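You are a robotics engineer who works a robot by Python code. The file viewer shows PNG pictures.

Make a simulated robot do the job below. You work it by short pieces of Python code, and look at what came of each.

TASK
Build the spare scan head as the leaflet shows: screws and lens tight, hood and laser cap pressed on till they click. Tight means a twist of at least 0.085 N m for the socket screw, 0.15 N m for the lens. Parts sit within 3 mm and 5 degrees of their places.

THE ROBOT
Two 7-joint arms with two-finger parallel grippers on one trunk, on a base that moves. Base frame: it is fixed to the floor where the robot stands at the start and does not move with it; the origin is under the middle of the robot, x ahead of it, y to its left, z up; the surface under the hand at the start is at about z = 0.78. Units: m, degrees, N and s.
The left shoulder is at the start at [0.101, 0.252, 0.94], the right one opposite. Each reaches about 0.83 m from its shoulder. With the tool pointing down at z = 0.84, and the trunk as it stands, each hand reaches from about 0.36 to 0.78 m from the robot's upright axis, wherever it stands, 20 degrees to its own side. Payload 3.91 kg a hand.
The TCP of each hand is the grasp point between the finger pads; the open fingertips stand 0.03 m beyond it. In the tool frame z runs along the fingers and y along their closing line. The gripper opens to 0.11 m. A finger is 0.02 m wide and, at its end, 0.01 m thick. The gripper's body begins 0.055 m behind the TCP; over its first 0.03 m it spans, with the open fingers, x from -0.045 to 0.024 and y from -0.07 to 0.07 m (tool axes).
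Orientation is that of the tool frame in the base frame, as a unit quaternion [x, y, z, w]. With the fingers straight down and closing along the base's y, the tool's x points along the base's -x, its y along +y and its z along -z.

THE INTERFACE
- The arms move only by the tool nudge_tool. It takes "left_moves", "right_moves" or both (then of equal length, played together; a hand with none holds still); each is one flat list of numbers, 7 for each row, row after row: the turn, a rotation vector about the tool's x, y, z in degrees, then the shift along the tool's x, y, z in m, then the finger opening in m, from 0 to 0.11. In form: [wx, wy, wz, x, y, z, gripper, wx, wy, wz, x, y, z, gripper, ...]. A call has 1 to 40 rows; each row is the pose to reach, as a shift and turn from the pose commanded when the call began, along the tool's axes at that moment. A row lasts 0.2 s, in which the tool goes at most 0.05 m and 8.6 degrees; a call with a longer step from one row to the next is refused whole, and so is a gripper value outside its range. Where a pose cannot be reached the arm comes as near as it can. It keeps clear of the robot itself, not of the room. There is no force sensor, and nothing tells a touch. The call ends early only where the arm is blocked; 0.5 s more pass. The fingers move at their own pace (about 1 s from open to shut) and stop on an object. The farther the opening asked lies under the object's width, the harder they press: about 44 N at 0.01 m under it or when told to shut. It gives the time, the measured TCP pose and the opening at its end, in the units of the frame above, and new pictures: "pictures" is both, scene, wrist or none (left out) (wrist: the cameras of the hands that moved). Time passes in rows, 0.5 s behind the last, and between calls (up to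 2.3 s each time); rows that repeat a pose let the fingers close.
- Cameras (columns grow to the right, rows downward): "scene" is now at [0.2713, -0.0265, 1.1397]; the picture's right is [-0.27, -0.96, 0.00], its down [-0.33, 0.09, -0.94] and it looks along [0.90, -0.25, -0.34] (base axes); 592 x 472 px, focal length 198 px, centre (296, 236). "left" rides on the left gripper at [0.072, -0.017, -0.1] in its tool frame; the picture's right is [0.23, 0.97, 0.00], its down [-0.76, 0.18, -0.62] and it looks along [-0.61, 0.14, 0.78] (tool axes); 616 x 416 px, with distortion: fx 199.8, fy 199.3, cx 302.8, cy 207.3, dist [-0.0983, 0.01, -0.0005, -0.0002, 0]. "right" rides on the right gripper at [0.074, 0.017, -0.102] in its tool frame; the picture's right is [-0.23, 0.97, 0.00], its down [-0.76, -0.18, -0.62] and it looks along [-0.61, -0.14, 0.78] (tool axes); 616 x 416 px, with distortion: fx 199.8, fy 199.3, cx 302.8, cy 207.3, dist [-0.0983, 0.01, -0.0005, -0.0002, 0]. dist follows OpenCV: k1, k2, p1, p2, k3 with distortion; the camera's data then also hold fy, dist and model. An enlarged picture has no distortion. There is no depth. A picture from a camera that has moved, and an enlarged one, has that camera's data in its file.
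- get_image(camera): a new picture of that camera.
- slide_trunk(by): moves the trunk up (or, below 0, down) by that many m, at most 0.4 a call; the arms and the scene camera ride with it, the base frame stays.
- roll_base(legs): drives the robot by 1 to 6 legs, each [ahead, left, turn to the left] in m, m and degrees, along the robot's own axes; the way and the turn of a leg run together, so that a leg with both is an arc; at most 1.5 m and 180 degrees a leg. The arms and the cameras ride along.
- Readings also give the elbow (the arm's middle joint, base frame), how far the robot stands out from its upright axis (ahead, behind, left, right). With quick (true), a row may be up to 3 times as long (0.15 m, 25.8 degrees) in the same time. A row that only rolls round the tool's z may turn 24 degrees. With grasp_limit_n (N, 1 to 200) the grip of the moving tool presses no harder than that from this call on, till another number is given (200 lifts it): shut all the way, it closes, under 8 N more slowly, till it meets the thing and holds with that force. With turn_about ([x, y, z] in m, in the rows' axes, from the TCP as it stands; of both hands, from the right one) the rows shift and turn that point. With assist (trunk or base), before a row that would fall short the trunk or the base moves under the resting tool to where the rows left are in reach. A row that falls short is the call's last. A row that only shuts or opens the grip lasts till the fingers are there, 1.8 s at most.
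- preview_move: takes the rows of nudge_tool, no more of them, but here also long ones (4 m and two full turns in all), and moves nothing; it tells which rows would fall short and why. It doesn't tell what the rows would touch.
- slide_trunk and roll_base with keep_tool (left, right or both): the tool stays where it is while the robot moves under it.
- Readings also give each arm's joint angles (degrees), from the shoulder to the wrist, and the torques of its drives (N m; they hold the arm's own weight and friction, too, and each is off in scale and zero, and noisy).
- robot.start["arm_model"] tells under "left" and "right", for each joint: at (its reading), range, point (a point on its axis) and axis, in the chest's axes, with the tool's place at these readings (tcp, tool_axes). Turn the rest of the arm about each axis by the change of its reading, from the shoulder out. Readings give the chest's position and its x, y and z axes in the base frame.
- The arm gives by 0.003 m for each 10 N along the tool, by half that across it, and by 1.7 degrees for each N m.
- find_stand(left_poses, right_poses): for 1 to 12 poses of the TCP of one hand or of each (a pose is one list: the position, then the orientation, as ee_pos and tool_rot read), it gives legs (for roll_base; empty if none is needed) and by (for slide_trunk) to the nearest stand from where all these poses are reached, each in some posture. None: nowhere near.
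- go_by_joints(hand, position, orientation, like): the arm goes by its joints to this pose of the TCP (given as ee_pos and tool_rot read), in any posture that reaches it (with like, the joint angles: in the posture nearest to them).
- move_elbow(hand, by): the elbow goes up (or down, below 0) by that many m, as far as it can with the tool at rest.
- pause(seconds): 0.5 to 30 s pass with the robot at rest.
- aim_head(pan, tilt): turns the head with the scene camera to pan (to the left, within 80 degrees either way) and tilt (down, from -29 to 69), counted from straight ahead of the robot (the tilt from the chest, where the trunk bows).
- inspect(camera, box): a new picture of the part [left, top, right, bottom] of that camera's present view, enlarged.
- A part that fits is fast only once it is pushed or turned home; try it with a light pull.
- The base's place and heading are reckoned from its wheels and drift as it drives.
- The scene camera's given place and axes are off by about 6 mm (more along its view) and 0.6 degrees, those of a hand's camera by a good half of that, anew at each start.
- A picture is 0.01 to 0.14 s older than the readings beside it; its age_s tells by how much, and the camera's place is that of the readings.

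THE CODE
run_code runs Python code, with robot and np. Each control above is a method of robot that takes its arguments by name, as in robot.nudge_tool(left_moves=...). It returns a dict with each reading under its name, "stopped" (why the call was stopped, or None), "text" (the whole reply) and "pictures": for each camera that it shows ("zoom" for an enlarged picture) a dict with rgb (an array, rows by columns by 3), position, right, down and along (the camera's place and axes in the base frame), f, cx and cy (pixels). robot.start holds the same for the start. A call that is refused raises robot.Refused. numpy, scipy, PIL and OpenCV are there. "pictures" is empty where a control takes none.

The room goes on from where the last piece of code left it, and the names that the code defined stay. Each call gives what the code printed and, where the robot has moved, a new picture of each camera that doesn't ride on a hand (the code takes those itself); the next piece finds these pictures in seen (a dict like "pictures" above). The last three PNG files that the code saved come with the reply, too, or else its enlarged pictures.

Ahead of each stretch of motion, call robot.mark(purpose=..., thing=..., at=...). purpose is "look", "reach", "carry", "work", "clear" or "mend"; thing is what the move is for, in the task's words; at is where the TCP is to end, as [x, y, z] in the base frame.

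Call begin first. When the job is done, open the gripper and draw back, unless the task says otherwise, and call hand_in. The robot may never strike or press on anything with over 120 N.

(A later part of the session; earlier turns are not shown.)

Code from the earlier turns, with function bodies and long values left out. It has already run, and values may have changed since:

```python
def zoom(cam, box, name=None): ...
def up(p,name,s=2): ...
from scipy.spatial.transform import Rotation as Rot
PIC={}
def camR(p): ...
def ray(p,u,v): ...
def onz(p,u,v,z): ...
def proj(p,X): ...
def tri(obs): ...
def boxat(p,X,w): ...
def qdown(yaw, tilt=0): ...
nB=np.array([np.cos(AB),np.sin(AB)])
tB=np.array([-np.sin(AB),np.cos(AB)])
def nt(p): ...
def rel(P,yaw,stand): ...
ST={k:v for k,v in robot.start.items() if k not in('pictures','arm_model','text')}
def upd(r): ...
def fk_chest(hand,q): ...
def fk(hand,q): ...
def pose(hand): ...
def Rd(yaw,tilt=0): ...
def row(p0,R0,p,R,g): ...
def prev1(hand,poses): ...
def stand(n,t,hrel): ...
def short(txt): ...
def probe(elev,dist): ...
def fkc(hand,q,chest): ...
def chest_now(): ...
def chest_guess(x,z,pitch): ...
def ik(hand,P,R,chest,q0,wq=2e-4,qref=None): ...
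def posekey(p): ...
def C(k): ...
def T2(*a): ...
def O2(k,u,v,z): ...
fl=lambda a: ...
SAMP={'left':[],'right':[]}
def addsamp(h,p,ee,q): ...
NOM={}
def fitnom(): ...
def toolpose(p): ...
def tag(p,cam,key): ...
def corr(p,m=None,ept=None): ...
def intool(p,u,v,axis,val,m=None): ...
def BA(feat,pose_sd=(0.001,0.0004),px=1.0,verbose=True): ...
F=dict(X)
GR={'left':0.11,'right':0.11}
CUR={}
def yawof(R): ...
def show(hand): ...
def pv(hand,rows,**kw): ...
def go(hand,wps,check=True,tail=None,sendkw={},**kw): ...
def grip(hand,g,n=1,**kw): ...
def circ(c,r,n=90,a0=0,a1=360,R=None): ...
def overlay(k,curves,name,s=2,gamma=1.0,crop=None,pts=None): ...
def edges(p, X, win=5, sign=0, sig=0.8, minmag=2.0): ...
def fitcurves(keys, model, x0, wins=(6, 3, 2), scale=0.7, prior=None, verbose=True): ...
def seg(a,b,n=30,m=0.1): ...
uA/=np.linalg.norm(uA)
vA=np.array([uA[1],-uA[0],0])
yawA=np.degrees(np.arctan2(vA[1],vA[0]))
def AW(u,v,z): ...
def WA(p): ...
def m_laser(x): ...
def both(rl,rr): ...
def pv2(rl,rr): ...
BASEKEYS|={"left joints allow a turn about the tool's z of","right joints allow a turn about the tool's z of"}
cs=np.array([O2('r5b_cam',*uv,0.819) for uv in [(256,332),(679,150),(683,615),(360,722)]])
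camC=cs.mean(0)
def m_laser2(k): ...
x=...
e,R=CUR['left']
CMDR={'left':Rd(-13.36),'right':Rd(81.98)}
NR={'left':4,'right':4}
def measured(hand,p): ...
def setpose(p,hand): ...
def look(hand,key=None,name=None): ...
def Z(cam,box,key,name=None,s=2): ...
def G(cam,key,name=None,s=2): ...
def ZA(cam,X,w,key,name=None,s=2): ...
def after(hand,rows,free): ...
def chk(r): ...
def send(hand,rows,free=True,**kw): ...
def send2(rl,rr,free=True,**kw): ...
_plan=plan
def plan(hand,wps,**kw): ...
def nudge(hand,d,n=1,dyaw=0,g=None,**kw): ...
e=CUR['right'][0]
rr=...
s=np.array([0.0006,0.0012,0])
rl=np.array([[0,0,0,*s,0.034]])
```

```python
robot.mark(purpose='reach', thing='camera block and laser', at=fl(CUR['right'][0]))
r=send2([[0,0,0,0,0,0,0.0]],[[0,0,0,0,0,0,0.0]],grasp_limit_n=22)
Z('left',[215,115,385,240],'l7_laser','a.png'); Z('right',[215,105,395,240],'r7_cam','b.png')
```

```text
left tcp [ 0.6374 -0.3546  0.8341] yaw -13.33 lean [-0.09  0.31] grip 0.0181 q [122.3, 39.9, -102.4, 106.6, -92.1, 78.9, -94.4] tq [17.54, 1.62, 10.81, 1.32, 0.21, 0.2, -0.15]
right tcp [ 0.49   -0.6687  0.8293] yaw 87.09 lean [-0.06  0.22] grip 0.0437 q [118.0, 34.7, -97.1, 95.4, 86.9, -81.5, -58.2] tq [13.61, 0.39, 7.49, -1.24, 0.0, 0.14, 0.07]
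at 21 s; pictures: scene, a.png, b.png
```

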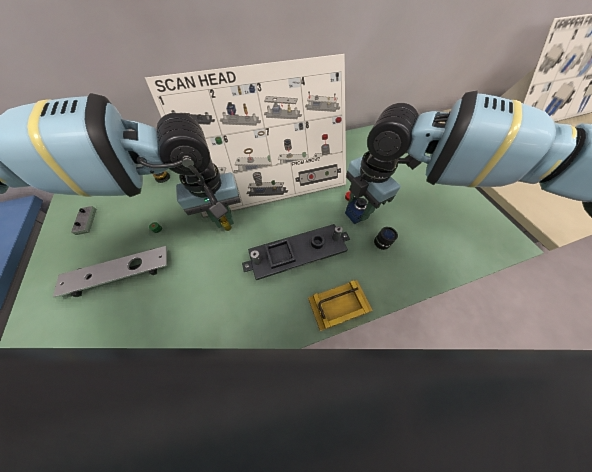

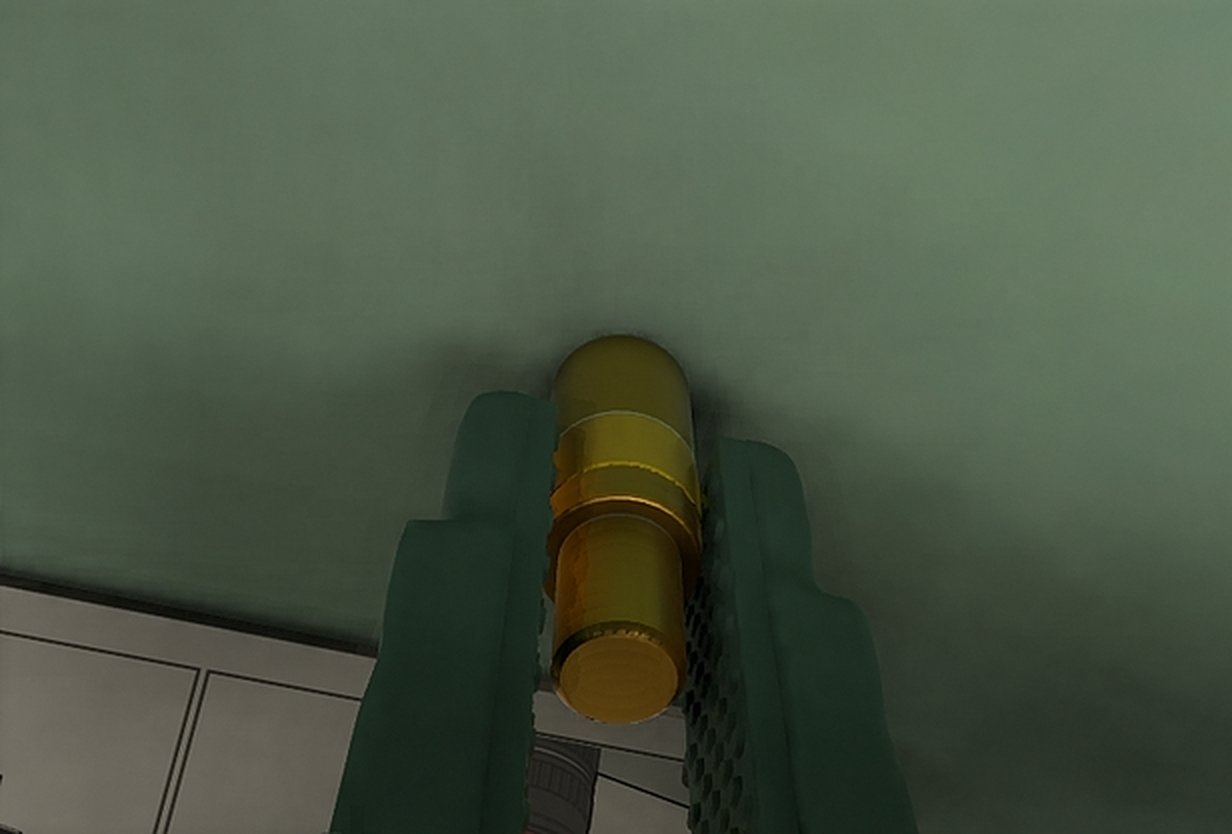

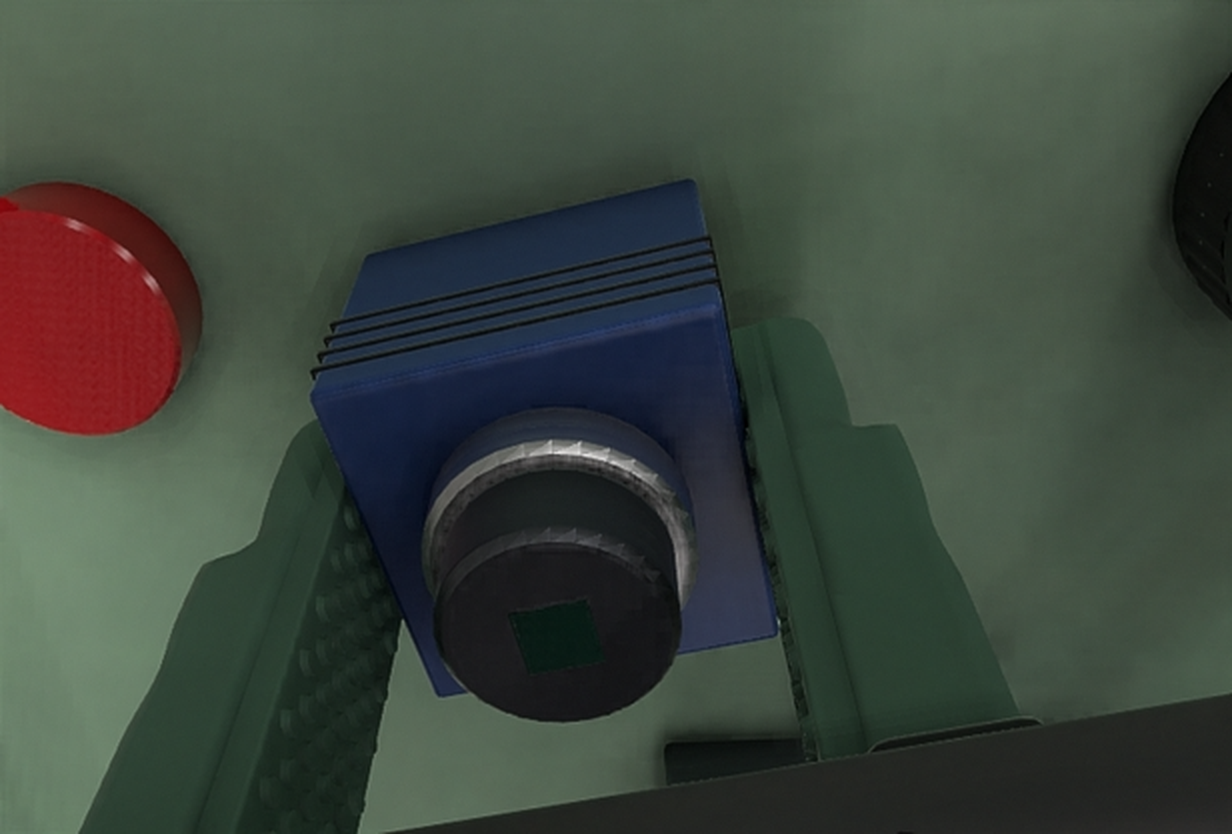

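```python
def tool_of(hand,X): e,R=CUR[hand]; return R.inv().apply(np.array(X)-e)
def world_of(hand,x): e,R=CUR[hand]; return e+R.apply(x)
cs=np.array([tool_of('right',O2('r7_cam',*uv,0.819)) for uv in [(311,396),(721,304),(777,636),(438,697)]]); print(cs,cs.mean(0))
print(tool_of('right',O2('r7_cam',557,636,0.8397)), tool_of('right',O2('r7_cam',366,256,0.7803)),tool_of('right',O2('r7_cam',695,179,0.7803)))
x=fitcurves(['l7_laser'],m_laser2('l7_laser'),[0.6372,-0.3545,0.8388,0.7805,0.007,0.0095],prior=lambda y:[(y[2]-0.8388)/0.0002,(y[3]-0.7805)/0.0005])
print(tool_of('left',[x[0],x[1],0.7805]))
pk=AW(0.045,0,0.861)
e=CUR['right'][0]
rr=plan('right',[(e+[0,0,0.08],None,None,0.03),(pk+[0,0,0.045],yawA+90,None,0.04),(pk,None,None,0.018)],rad=0.03)
e=CUR['left'][0]
rl=plan('left',[(e+[0,0,0.04],None,None,0.025),(e+[0,0,0.075]+0.06*uA-0.01*vA,None,None,0.025)],rad=0.02)
print(pv2(rl,rr),len(rr),len(rl))
```

```text
[[ 0.022  -0.0217  0.0102]
 [ 0.0221  0.0217  0.0102]
 [-0.0213  0.0214  0.0104]
 [-0.0213 -0.0219  0.0103]] [ 0.0004 -0.0001  0.0103]
[ 0.0007 -0.0001 -0.0104] [ 0.0223 -0.0218  0.0489] [0.0222 0.0217 0.0489]
fit [ 0.6381 -0.3548  0.8401  0.7804  0.0061  0.0099] n 112 median |r| 0.26 inliers 0.88
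[-0.0009 -0.0004  0.0536]
every row is in reach 12 6
at 21 s; pictures: scene
```

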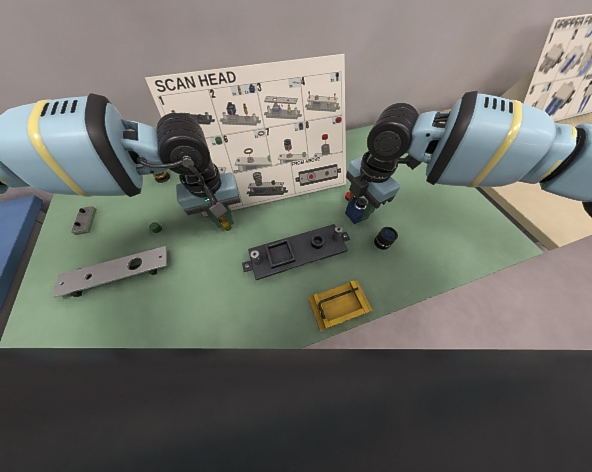

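```python
robot.mark(purpose='carry', thing='camera block', at=fl(AW(0.045,0,0.84)))
r=send2(rl,rr)
Z('right',[200,20,420,240],'r8_pock','a.png'); ZA('scene',AW(0.045,0,0.81),75,'s8_pock','b.png'); G('left','L8','c.png')
```

```text
left tcp [ 0.6421 -0.2934  0.909 ] yaw -13.33 lean [-0.06  0.3 ] grip 0.0181 q [131.2, 51.3, -99.7, 115.7, -84.9, 85.9, -97.5] tq [16.03, 0.3, 10.83, 0.63, 0.24, 0.19, -0.24]
right tcp [ 0.4923 -0.4332  0.8608] yaw 76.73 lean [ 0.05 -0.04] grip 0.0437 q [122.7, 8.3, -97.2, 103.2, 90.0, -82.8, -14.1] tq [12.84, 0.96, 7.99, -1.64, -0.03, 0.19, 0.05]
at 24 s; pictures: scene, a.png, b.png, c.png
```

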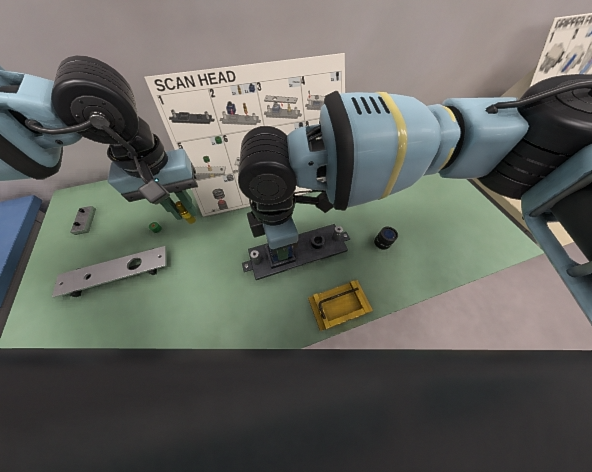

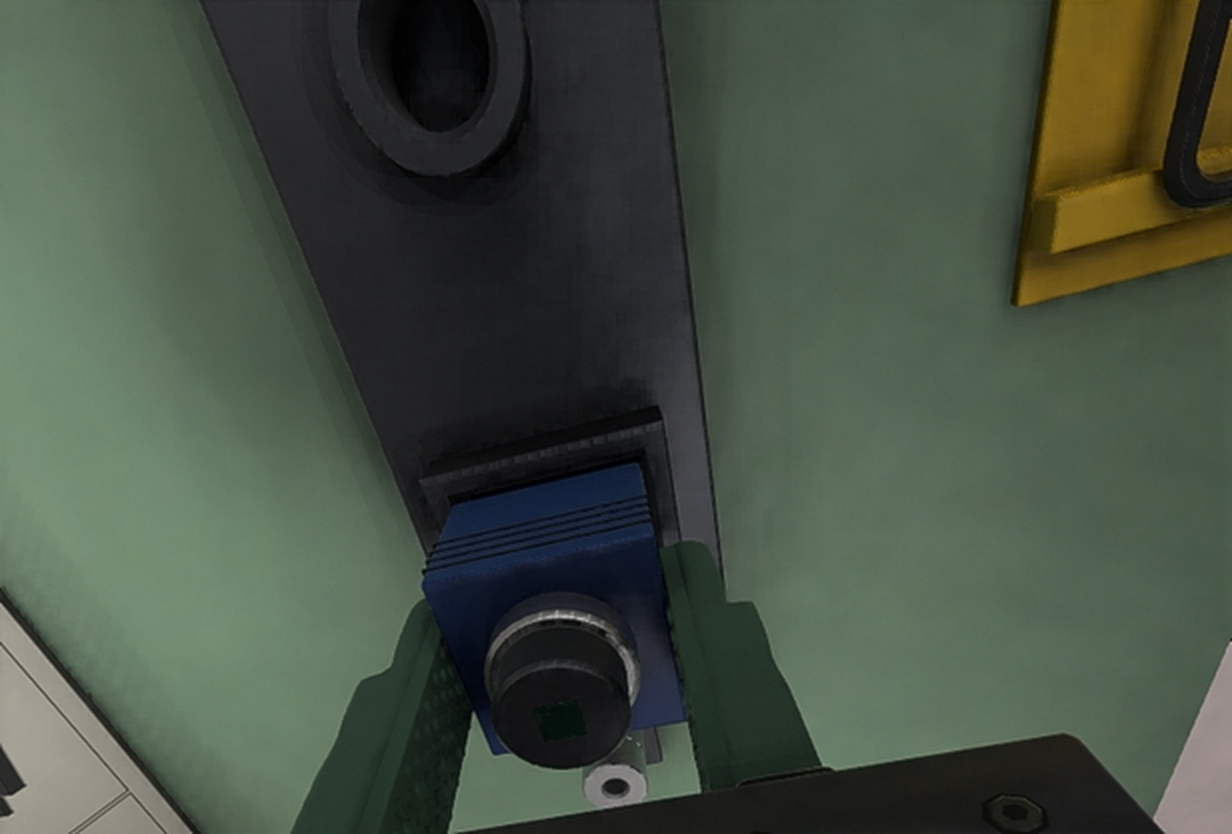

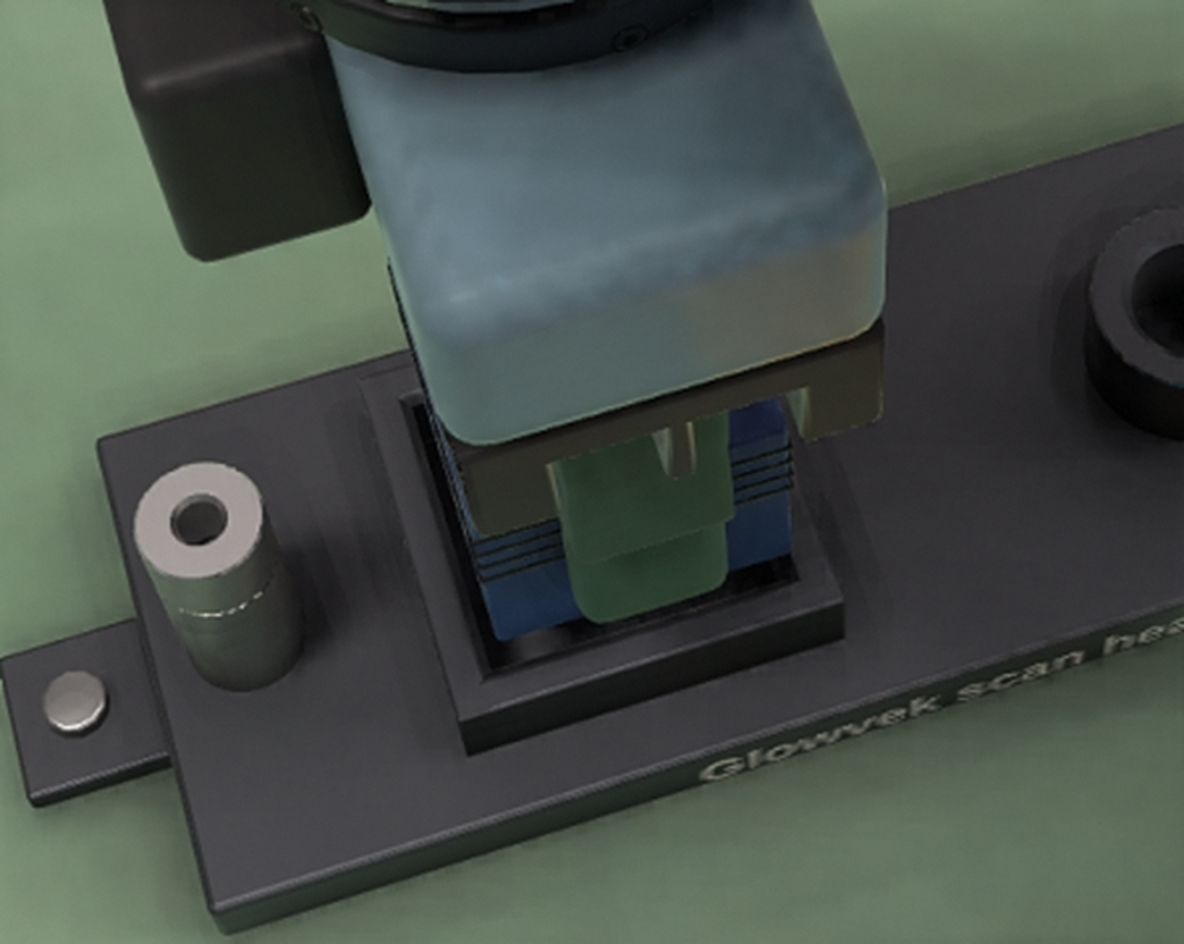

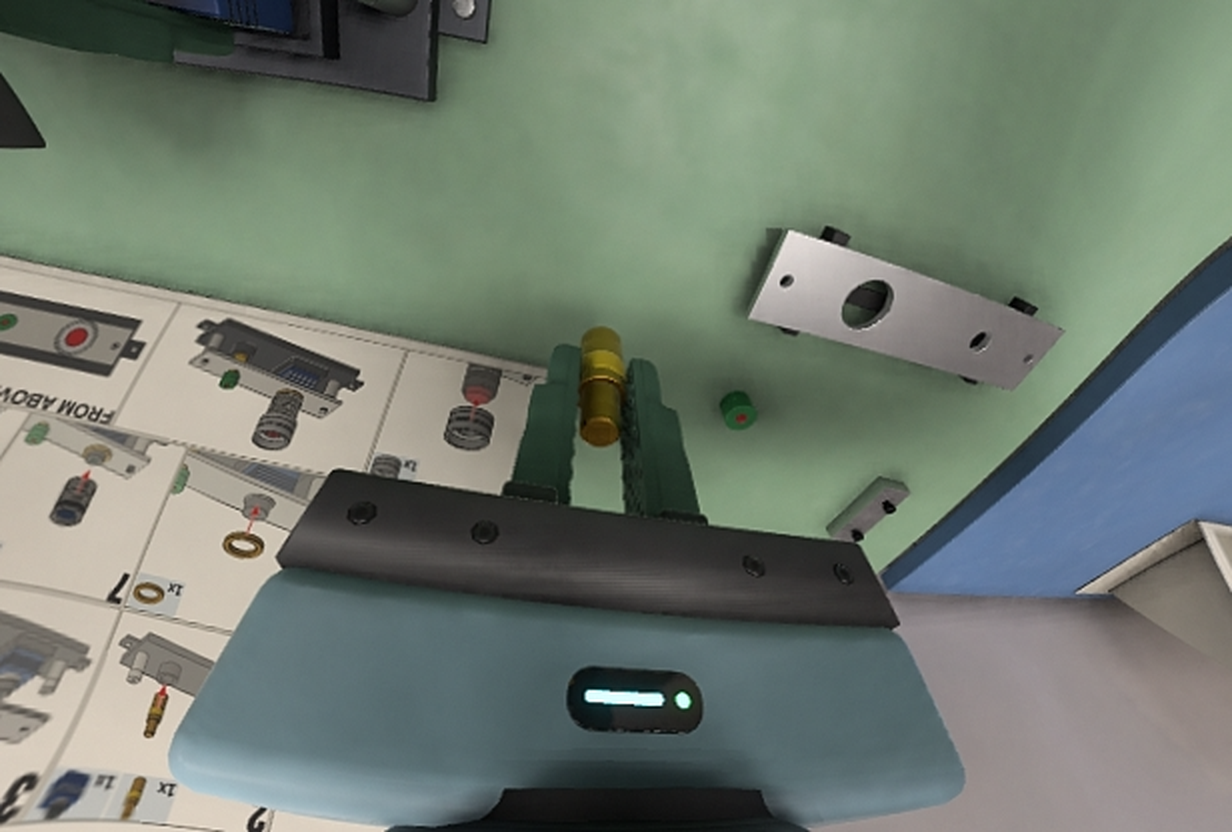

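```python
Z('right',[250,110,360,185],'r8b'); 
zb=CUR['right'][0][2]-0.0492
print('zb',zb)
for n,k,uv,z in [('rim far','r8_pock',(420,480),0.8047),('rim near','r8_pock',(664,420),0.8047),('postL','r8_pock',(615,786),0.831),('blk far','r8_pock',(453,504),zb),('blk near','r8_pock',(640,462),zb),
  ('s rimNL','s8_pock',(458,722),0.8047),('s rimNR','s8_pock',(844,600),0.8047),('s blkNL','s8_pock',(496,641),zb),('s blkNR','s8_pock',(792,552),zb),('s post','s8_pock',(199,519),0.831)]:
    print(n,(WA(O2(k,*uv,z))*1000).round(2))
def sq(c,h,z): return np.vstack([seg(AW(c[0]+a[0]*h,c[1]+a[1]*h,z),AW(c[0]+b[0]*h,c[1]+b[1]*h,z),40,0) for a,b in [((-1,-1),(1,-1)),((1,-1),(1,1)),((1,1),(-1,1)),((-1,1),(-1,-1))]])
overlay('r8b',[sq((0.045,0),0.0285,0.8047),sq((0.045,0),0.022,zb)],'a.png',gamma=0.6)
```

```text
zb 0.8116076671173987
rim far [ 16.55  29.67 804.7 ]
rim near [ 16.34 -28.43 804.7 ]
postL [ 99.81   0.59 831.  ]
blk far [ 21.54  22.15 811.61]
blk near [ 21.95 -21.52 811.61]
s rimNL [ 74.31 -28.8  804.7 ]
s rimNR [ 16.45 -28.51 804.7 ]
s blkNL [ 66.07 -21.61 811.61]
s blkNR [ 22.12 -21.9  811.61]
s post [100.4    0.38 831.  ]
at 24 s; pictures: a.png
```

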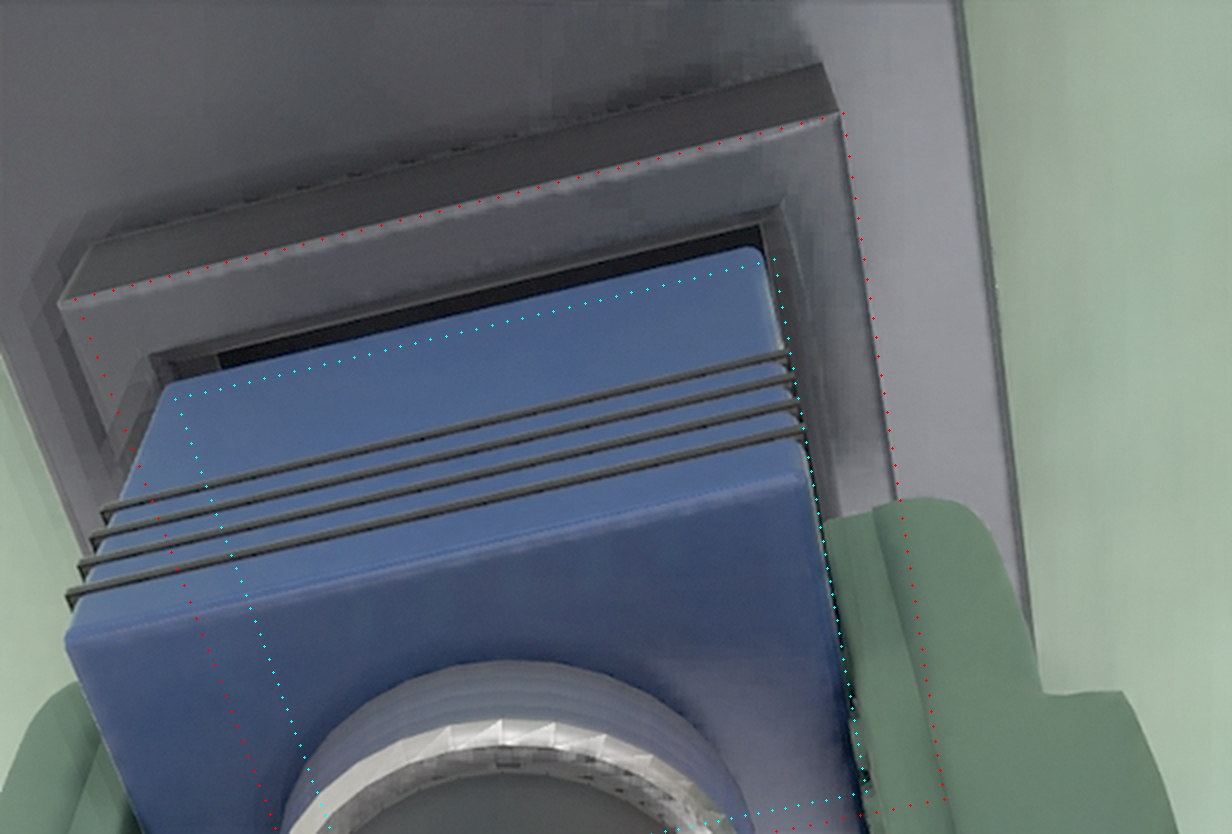

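```python
def moves(hand,ds,g=None,dyaw=None,**kw):
    # ds: world displacements (cumulative), one row each
    g=[GR[hand]]*len(ds) if g is None else g; dyaw=[0]*len(ds) if dyaw is None else dyaw
    return np.array([[0,0,-y,*CMDR[hand].inv().apply(d),gg] for d,gg,y in zip(ds,g,dyaw)])
zv=np.array([0,0,1.])
d=0.0014*uA+0.0002*vA
robot.mark(purpose='carry', thing='camera block', at=fl(AW(0.045,0,0.84)))
rows=moves('right',[d-zv*h for h in (0.002,0.005,0.009,0.013,0.017,0.020,0.0213)])
r=send('right',rows); show('right')
Z('right',[250,110,360,185],'r9'); overlay('r9',[sq((0.045,0),0.029,0.8047)],'a.png',gamma=0.6); ZA('scene',AW(0.045,0,0.81),75,'s9','b.png')
```

```text
right tcp [ 0.4926 -0.4307  0.8408] yaw 76.89 lean [-0.14 -0.16] grip 0.0437 q [120.7, 7.7, -98.6, 102.5, 87.9, -81.7, -14.0] tq [11.68, -0.1, 7.48, -1.5, -0.14, 1.17, 0.03]
at 25 s; pictures: scene, a.png, b.png
```

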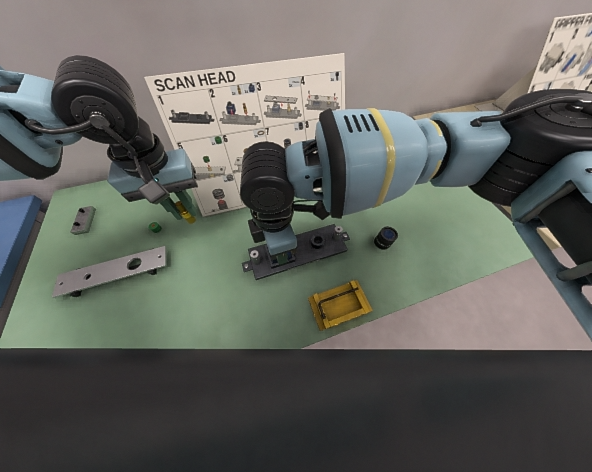

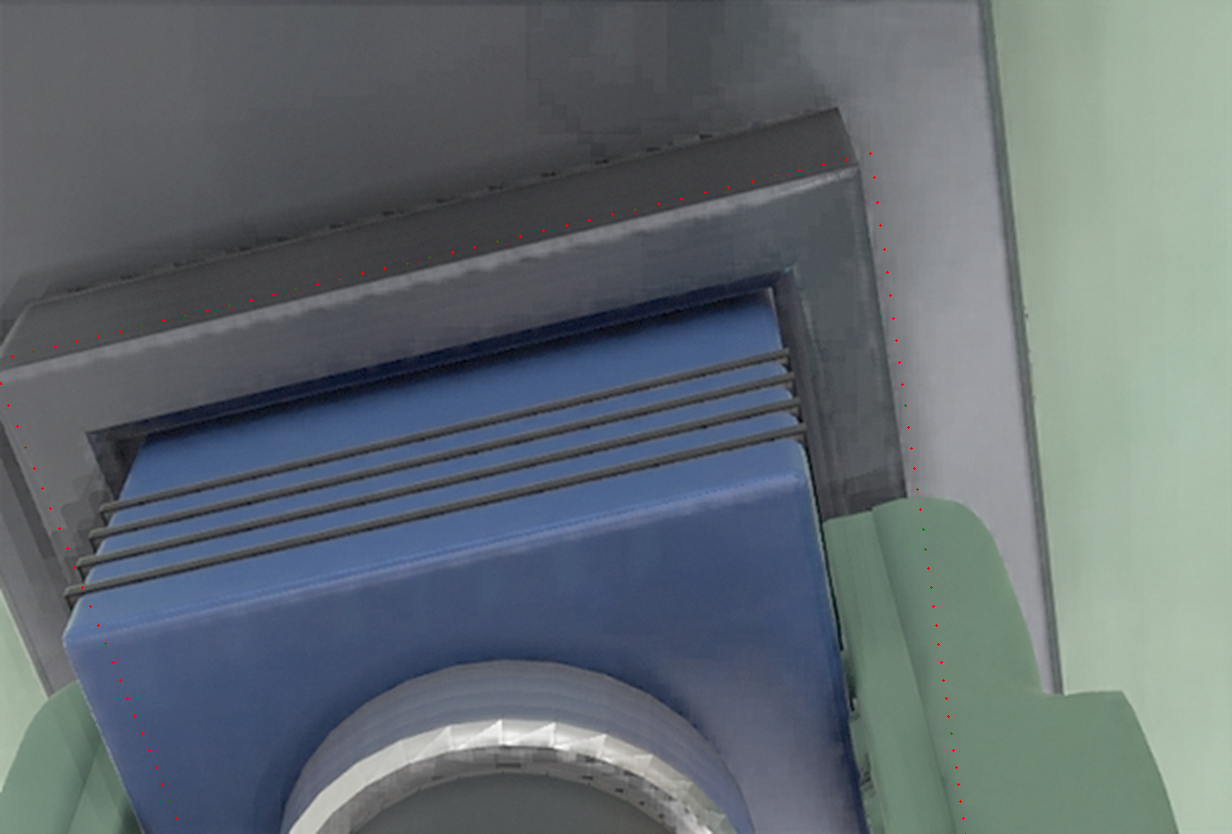

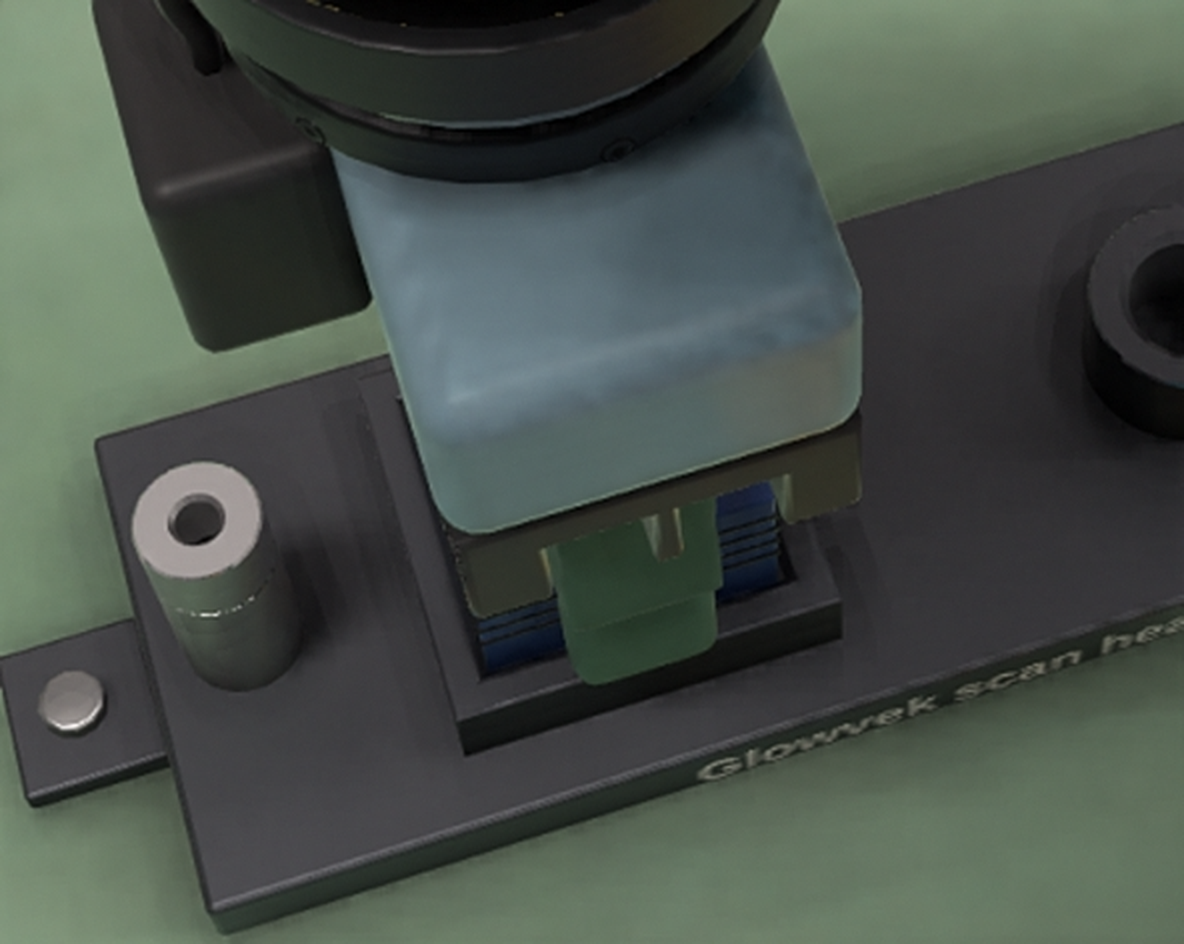

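```python
up(PIC['r4_lens'],'a.png'); up(PIC['s4_lens'],'b.png')
def NT(n,t,z): return np.r_[n*nB+t*tB,z]
def simcam(hand,P,R):
    p=dict(PIC[hand+'_last']); t,Rn=NOM[hand]; p['position']=np.array(P)+R.apply(t); p['right'],p['down'],p['along']=(R*Rn).as_matrix().T; return corr(p)
for n_,t_,z_,yaw in [(0.50,-0.66,0.93,0),(0.50,-0.66,0.93,-13),(0.50,-0.66,0.93,15),(0.53,-0.67,0.94,0),(0.53,-0.67,0.94,-20)]:
    p=simcam('right',NT(n_,t_,z_),Rd(yaw)); print(n_,t_,z_,yaw,(2*proj(p,[AW(0.1,0,0.84),AW(0.045,0,0.85),AW(-0.05,0,0.85),AW(-0.1,0,0.84)])).round().tolist())
```

```text
0.5 -0.66 0.93 0 [[1132.0, 416.0], [1091.0, 425.0], [988.0, 426.0], [915.0, 416.0]]
0.5 -0.66 0.93 -13 [[1263.0, 299.0], [1190.0, 322.0], [1056.0, 347.0], [970.0, 352.0]]
0.5 -0.66 0.93 15 [[1019.0, 506.0], [988.0, 508.0], [906.0, 492.0], [848.0, 471.0]]
0.53 -0.67 0.94 0 [[1158.0, 377.0], [1117.0, 383.0], [1014.0, 380.0], [941.0, 370.0]]
0.53 -0.67 0.94 -20 [[1604.0, 63.0], [1340.0, 162.0], [1109.0, 232.0], [1010.0, 249.0]]
at 25 s; pictures: a.png, b.png
```

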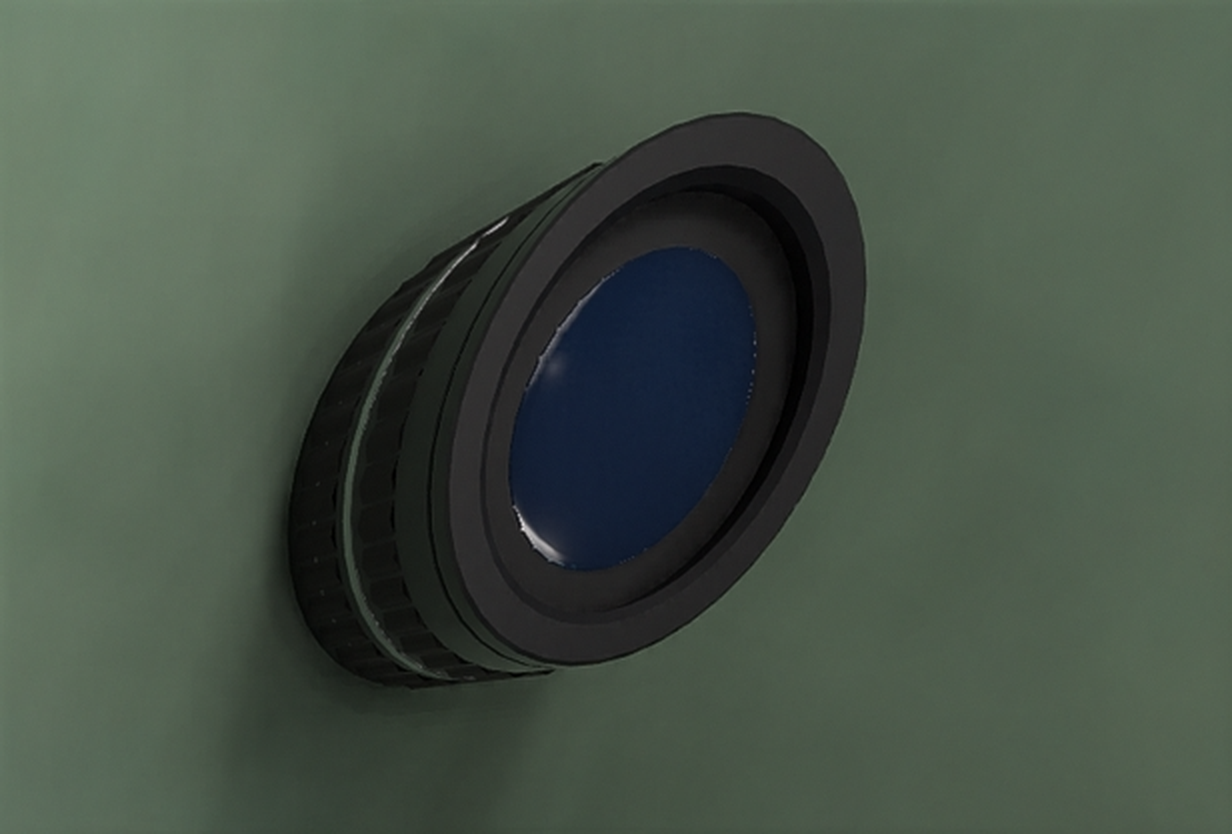

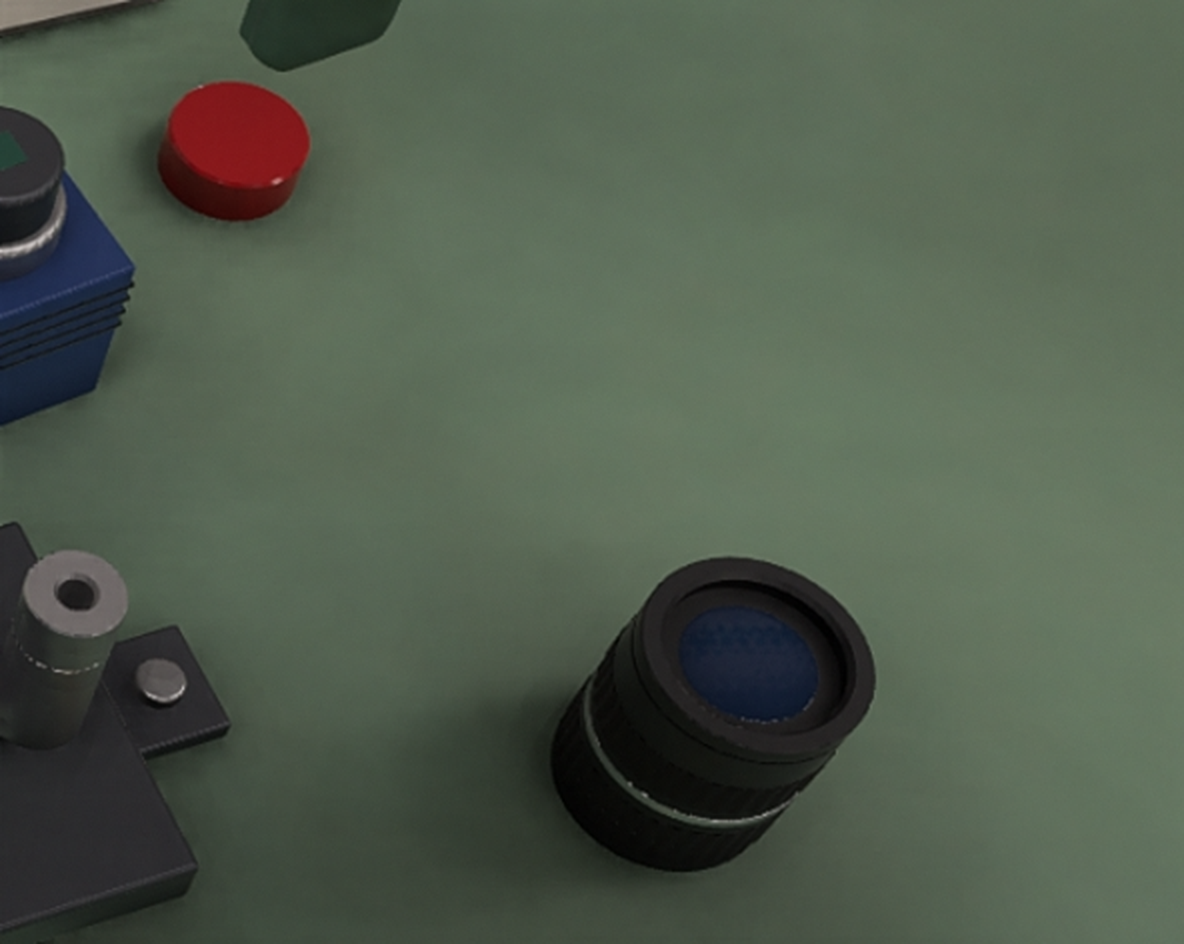

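```python
X_,res=T2(('r4_lens',655,388),('s4_lens',758,655)); print(X_,res)
def m_lens(x):
    return [('r4_lens',circ([x[0],x[1],x[2]],x[3],80,150,330),0),('s4_lens',circ([x[0],x[1],x[2]],x[3],60,-110,0),0),('r4_lens',circ([x[0],x[1],0.7805],x[4],40,0,100),0),('s4_lens',circ([x[0],x[1],0.7805],x[4],60,60,220),0)]
x=fitcurves(['r4_lens','s4_lens'],m_lens,[X_[0],X_[1],X_[2],0.02,0.021],wins=(14,6,3,2)); lensP=x.copy()
overlay('r4_lens',[c[1] for c in m_lens(x) if c[0]=='r4_lens'],'c.png',gamma=0.6)
PARK=NT(0.53,-0.67,0.94)
e=CUR['right'][0]
GR['right']=0.058
rr=plan('right',[(e+[0,0,0.09],None,None,0.03),(PARK,0,0.058,0.045)],rad=0.03)
rr=np.vstack([[0,0,0,0,0,0,0.058],rr])
sk=AW(-0.05,0,0.869)
rl=plan('left',[(sk+[0,0,0.055]+0.05*uA,None,None,0.035),(sk+[0,0,0.04],None,None,0.025),(sk,None,None,0.018)],rad=0.025)
rl=np.vstack([[[0,0,0,0,0,0,0]]*6,rl])
a,b=both(rl,rr)
pl=CUR['left'][0]+CMDR['left'].apply(a[:,3:6]); pr=CUR['right'][0]+CMDR['right'].apply(b[:,3:6])
print(np.c_[[WA(p) for p in pl],np.linalg.norm((pl-pr)[:,:2],axis=1)].round(3)); print(pv2(rl,rr))
```

```text
[ 0.3882 -0.6707  0.824 ] [0.0006, 0.0006]
fit [ 0.3886 -0.6695  0.8248  0.02    0.0202] n 240 median |r| 0.19 inliers 0.9
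[[ 0.215  0.114  0.909  0.203]
 [ 0.215  0.114  0.909  0.203]
 [ 0.215  0.114  0.909  0.203]
 [ 0.215  0.114  0.909  0.204]
 [ 0.215  0.114  0.909  0.229]
 [ 0.215  0.114  0.909  0.263]
 [ 0.198  0.105  0.91   0.278]
 [ 0.167  0.089  0.912  0.278]
 [ 0.136  0.072  0.914  0.278]
 [ 0.106  0.056  0.917  0.279]
 [ 0.075  0.04   0.919  0.281]
 [ 0.044  0.023  0.921  0.283]
 [ 0.014  0.008  0.923  0.286]
 [-0.015  0.     0.919  0.293]
 [-0.038  0.     0.911  0.286]
 [-0.05  -0.     0.895  0.274]
 [-0.05  -0.     0.877  0.274]
 [-0.05  -0.     0.869  0.274]]
every row is in reach
at 25 s; pictures: scene, c.png
```

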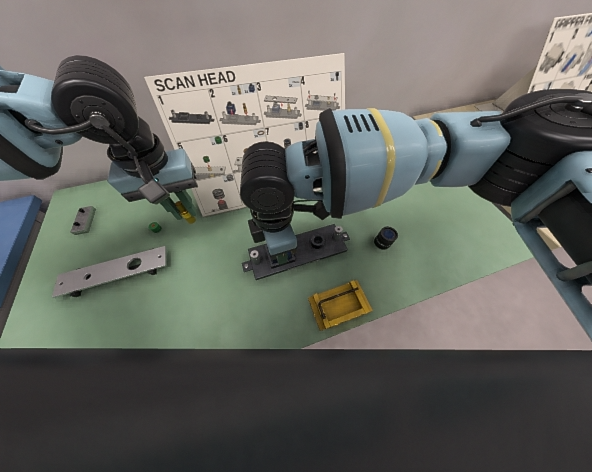

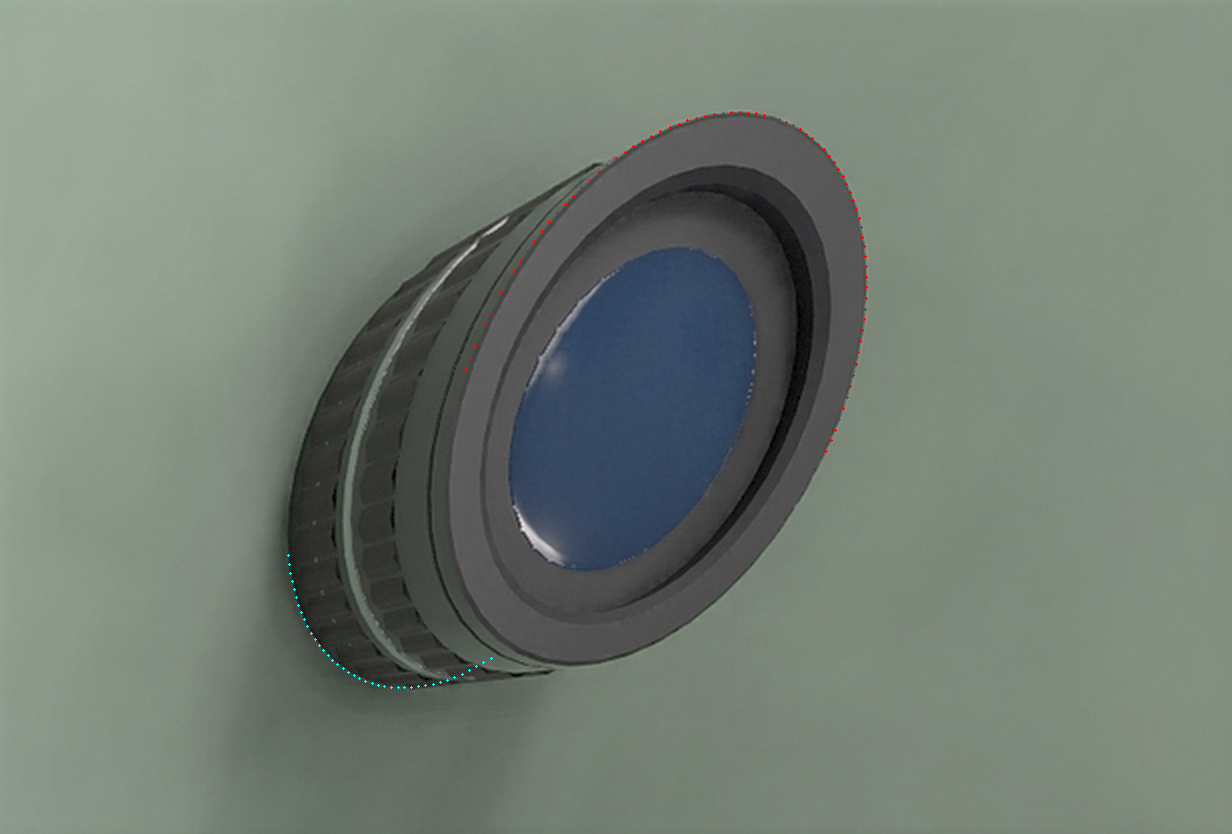

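```python
robot.mark(purpose='clear', thing='camera block', at=fl(PARK))
r=send('right',rr); show('right')
robot.mark(purpose='carry', thing='laser', at=fl(AW(-0.05,0,0.844)))
r=send('left',rl[6:]); show('left')
Z('left',[215,100,385,240],'l10','a.png'); ZA('right',AW(-0.0,0,0.82),150,'r10','b.png'); ZA('scene',AW(-0.0,0,0.81),120,'s10','c.png')
```

```text
right tcp [ 0.3579 -0.7755  0.9384] yaw 0.10 lean [-0.02 -0.11] grip 0.0573 q [130.4, 62.3, -94.6, 110.2, 95.4, -92.1, 15.5] tq [10.3, -0.94, 7.53, -1.51, 0.03, 0.19, 0.07]
left tcp [ 0.469  -0.5249  0.8682] yaw -13.29 lean [-0.08  0.2 ] grip 0.0181 q [125.0, 4.4, -99.5, 93.9, -86.2, 80.7, -72.3] tq [17.83, 1.71, 10.93, 0.3, 0.32, 0.31, -0.23]
at 32 s; pictures: scene, a.png, b.png, c.png
```

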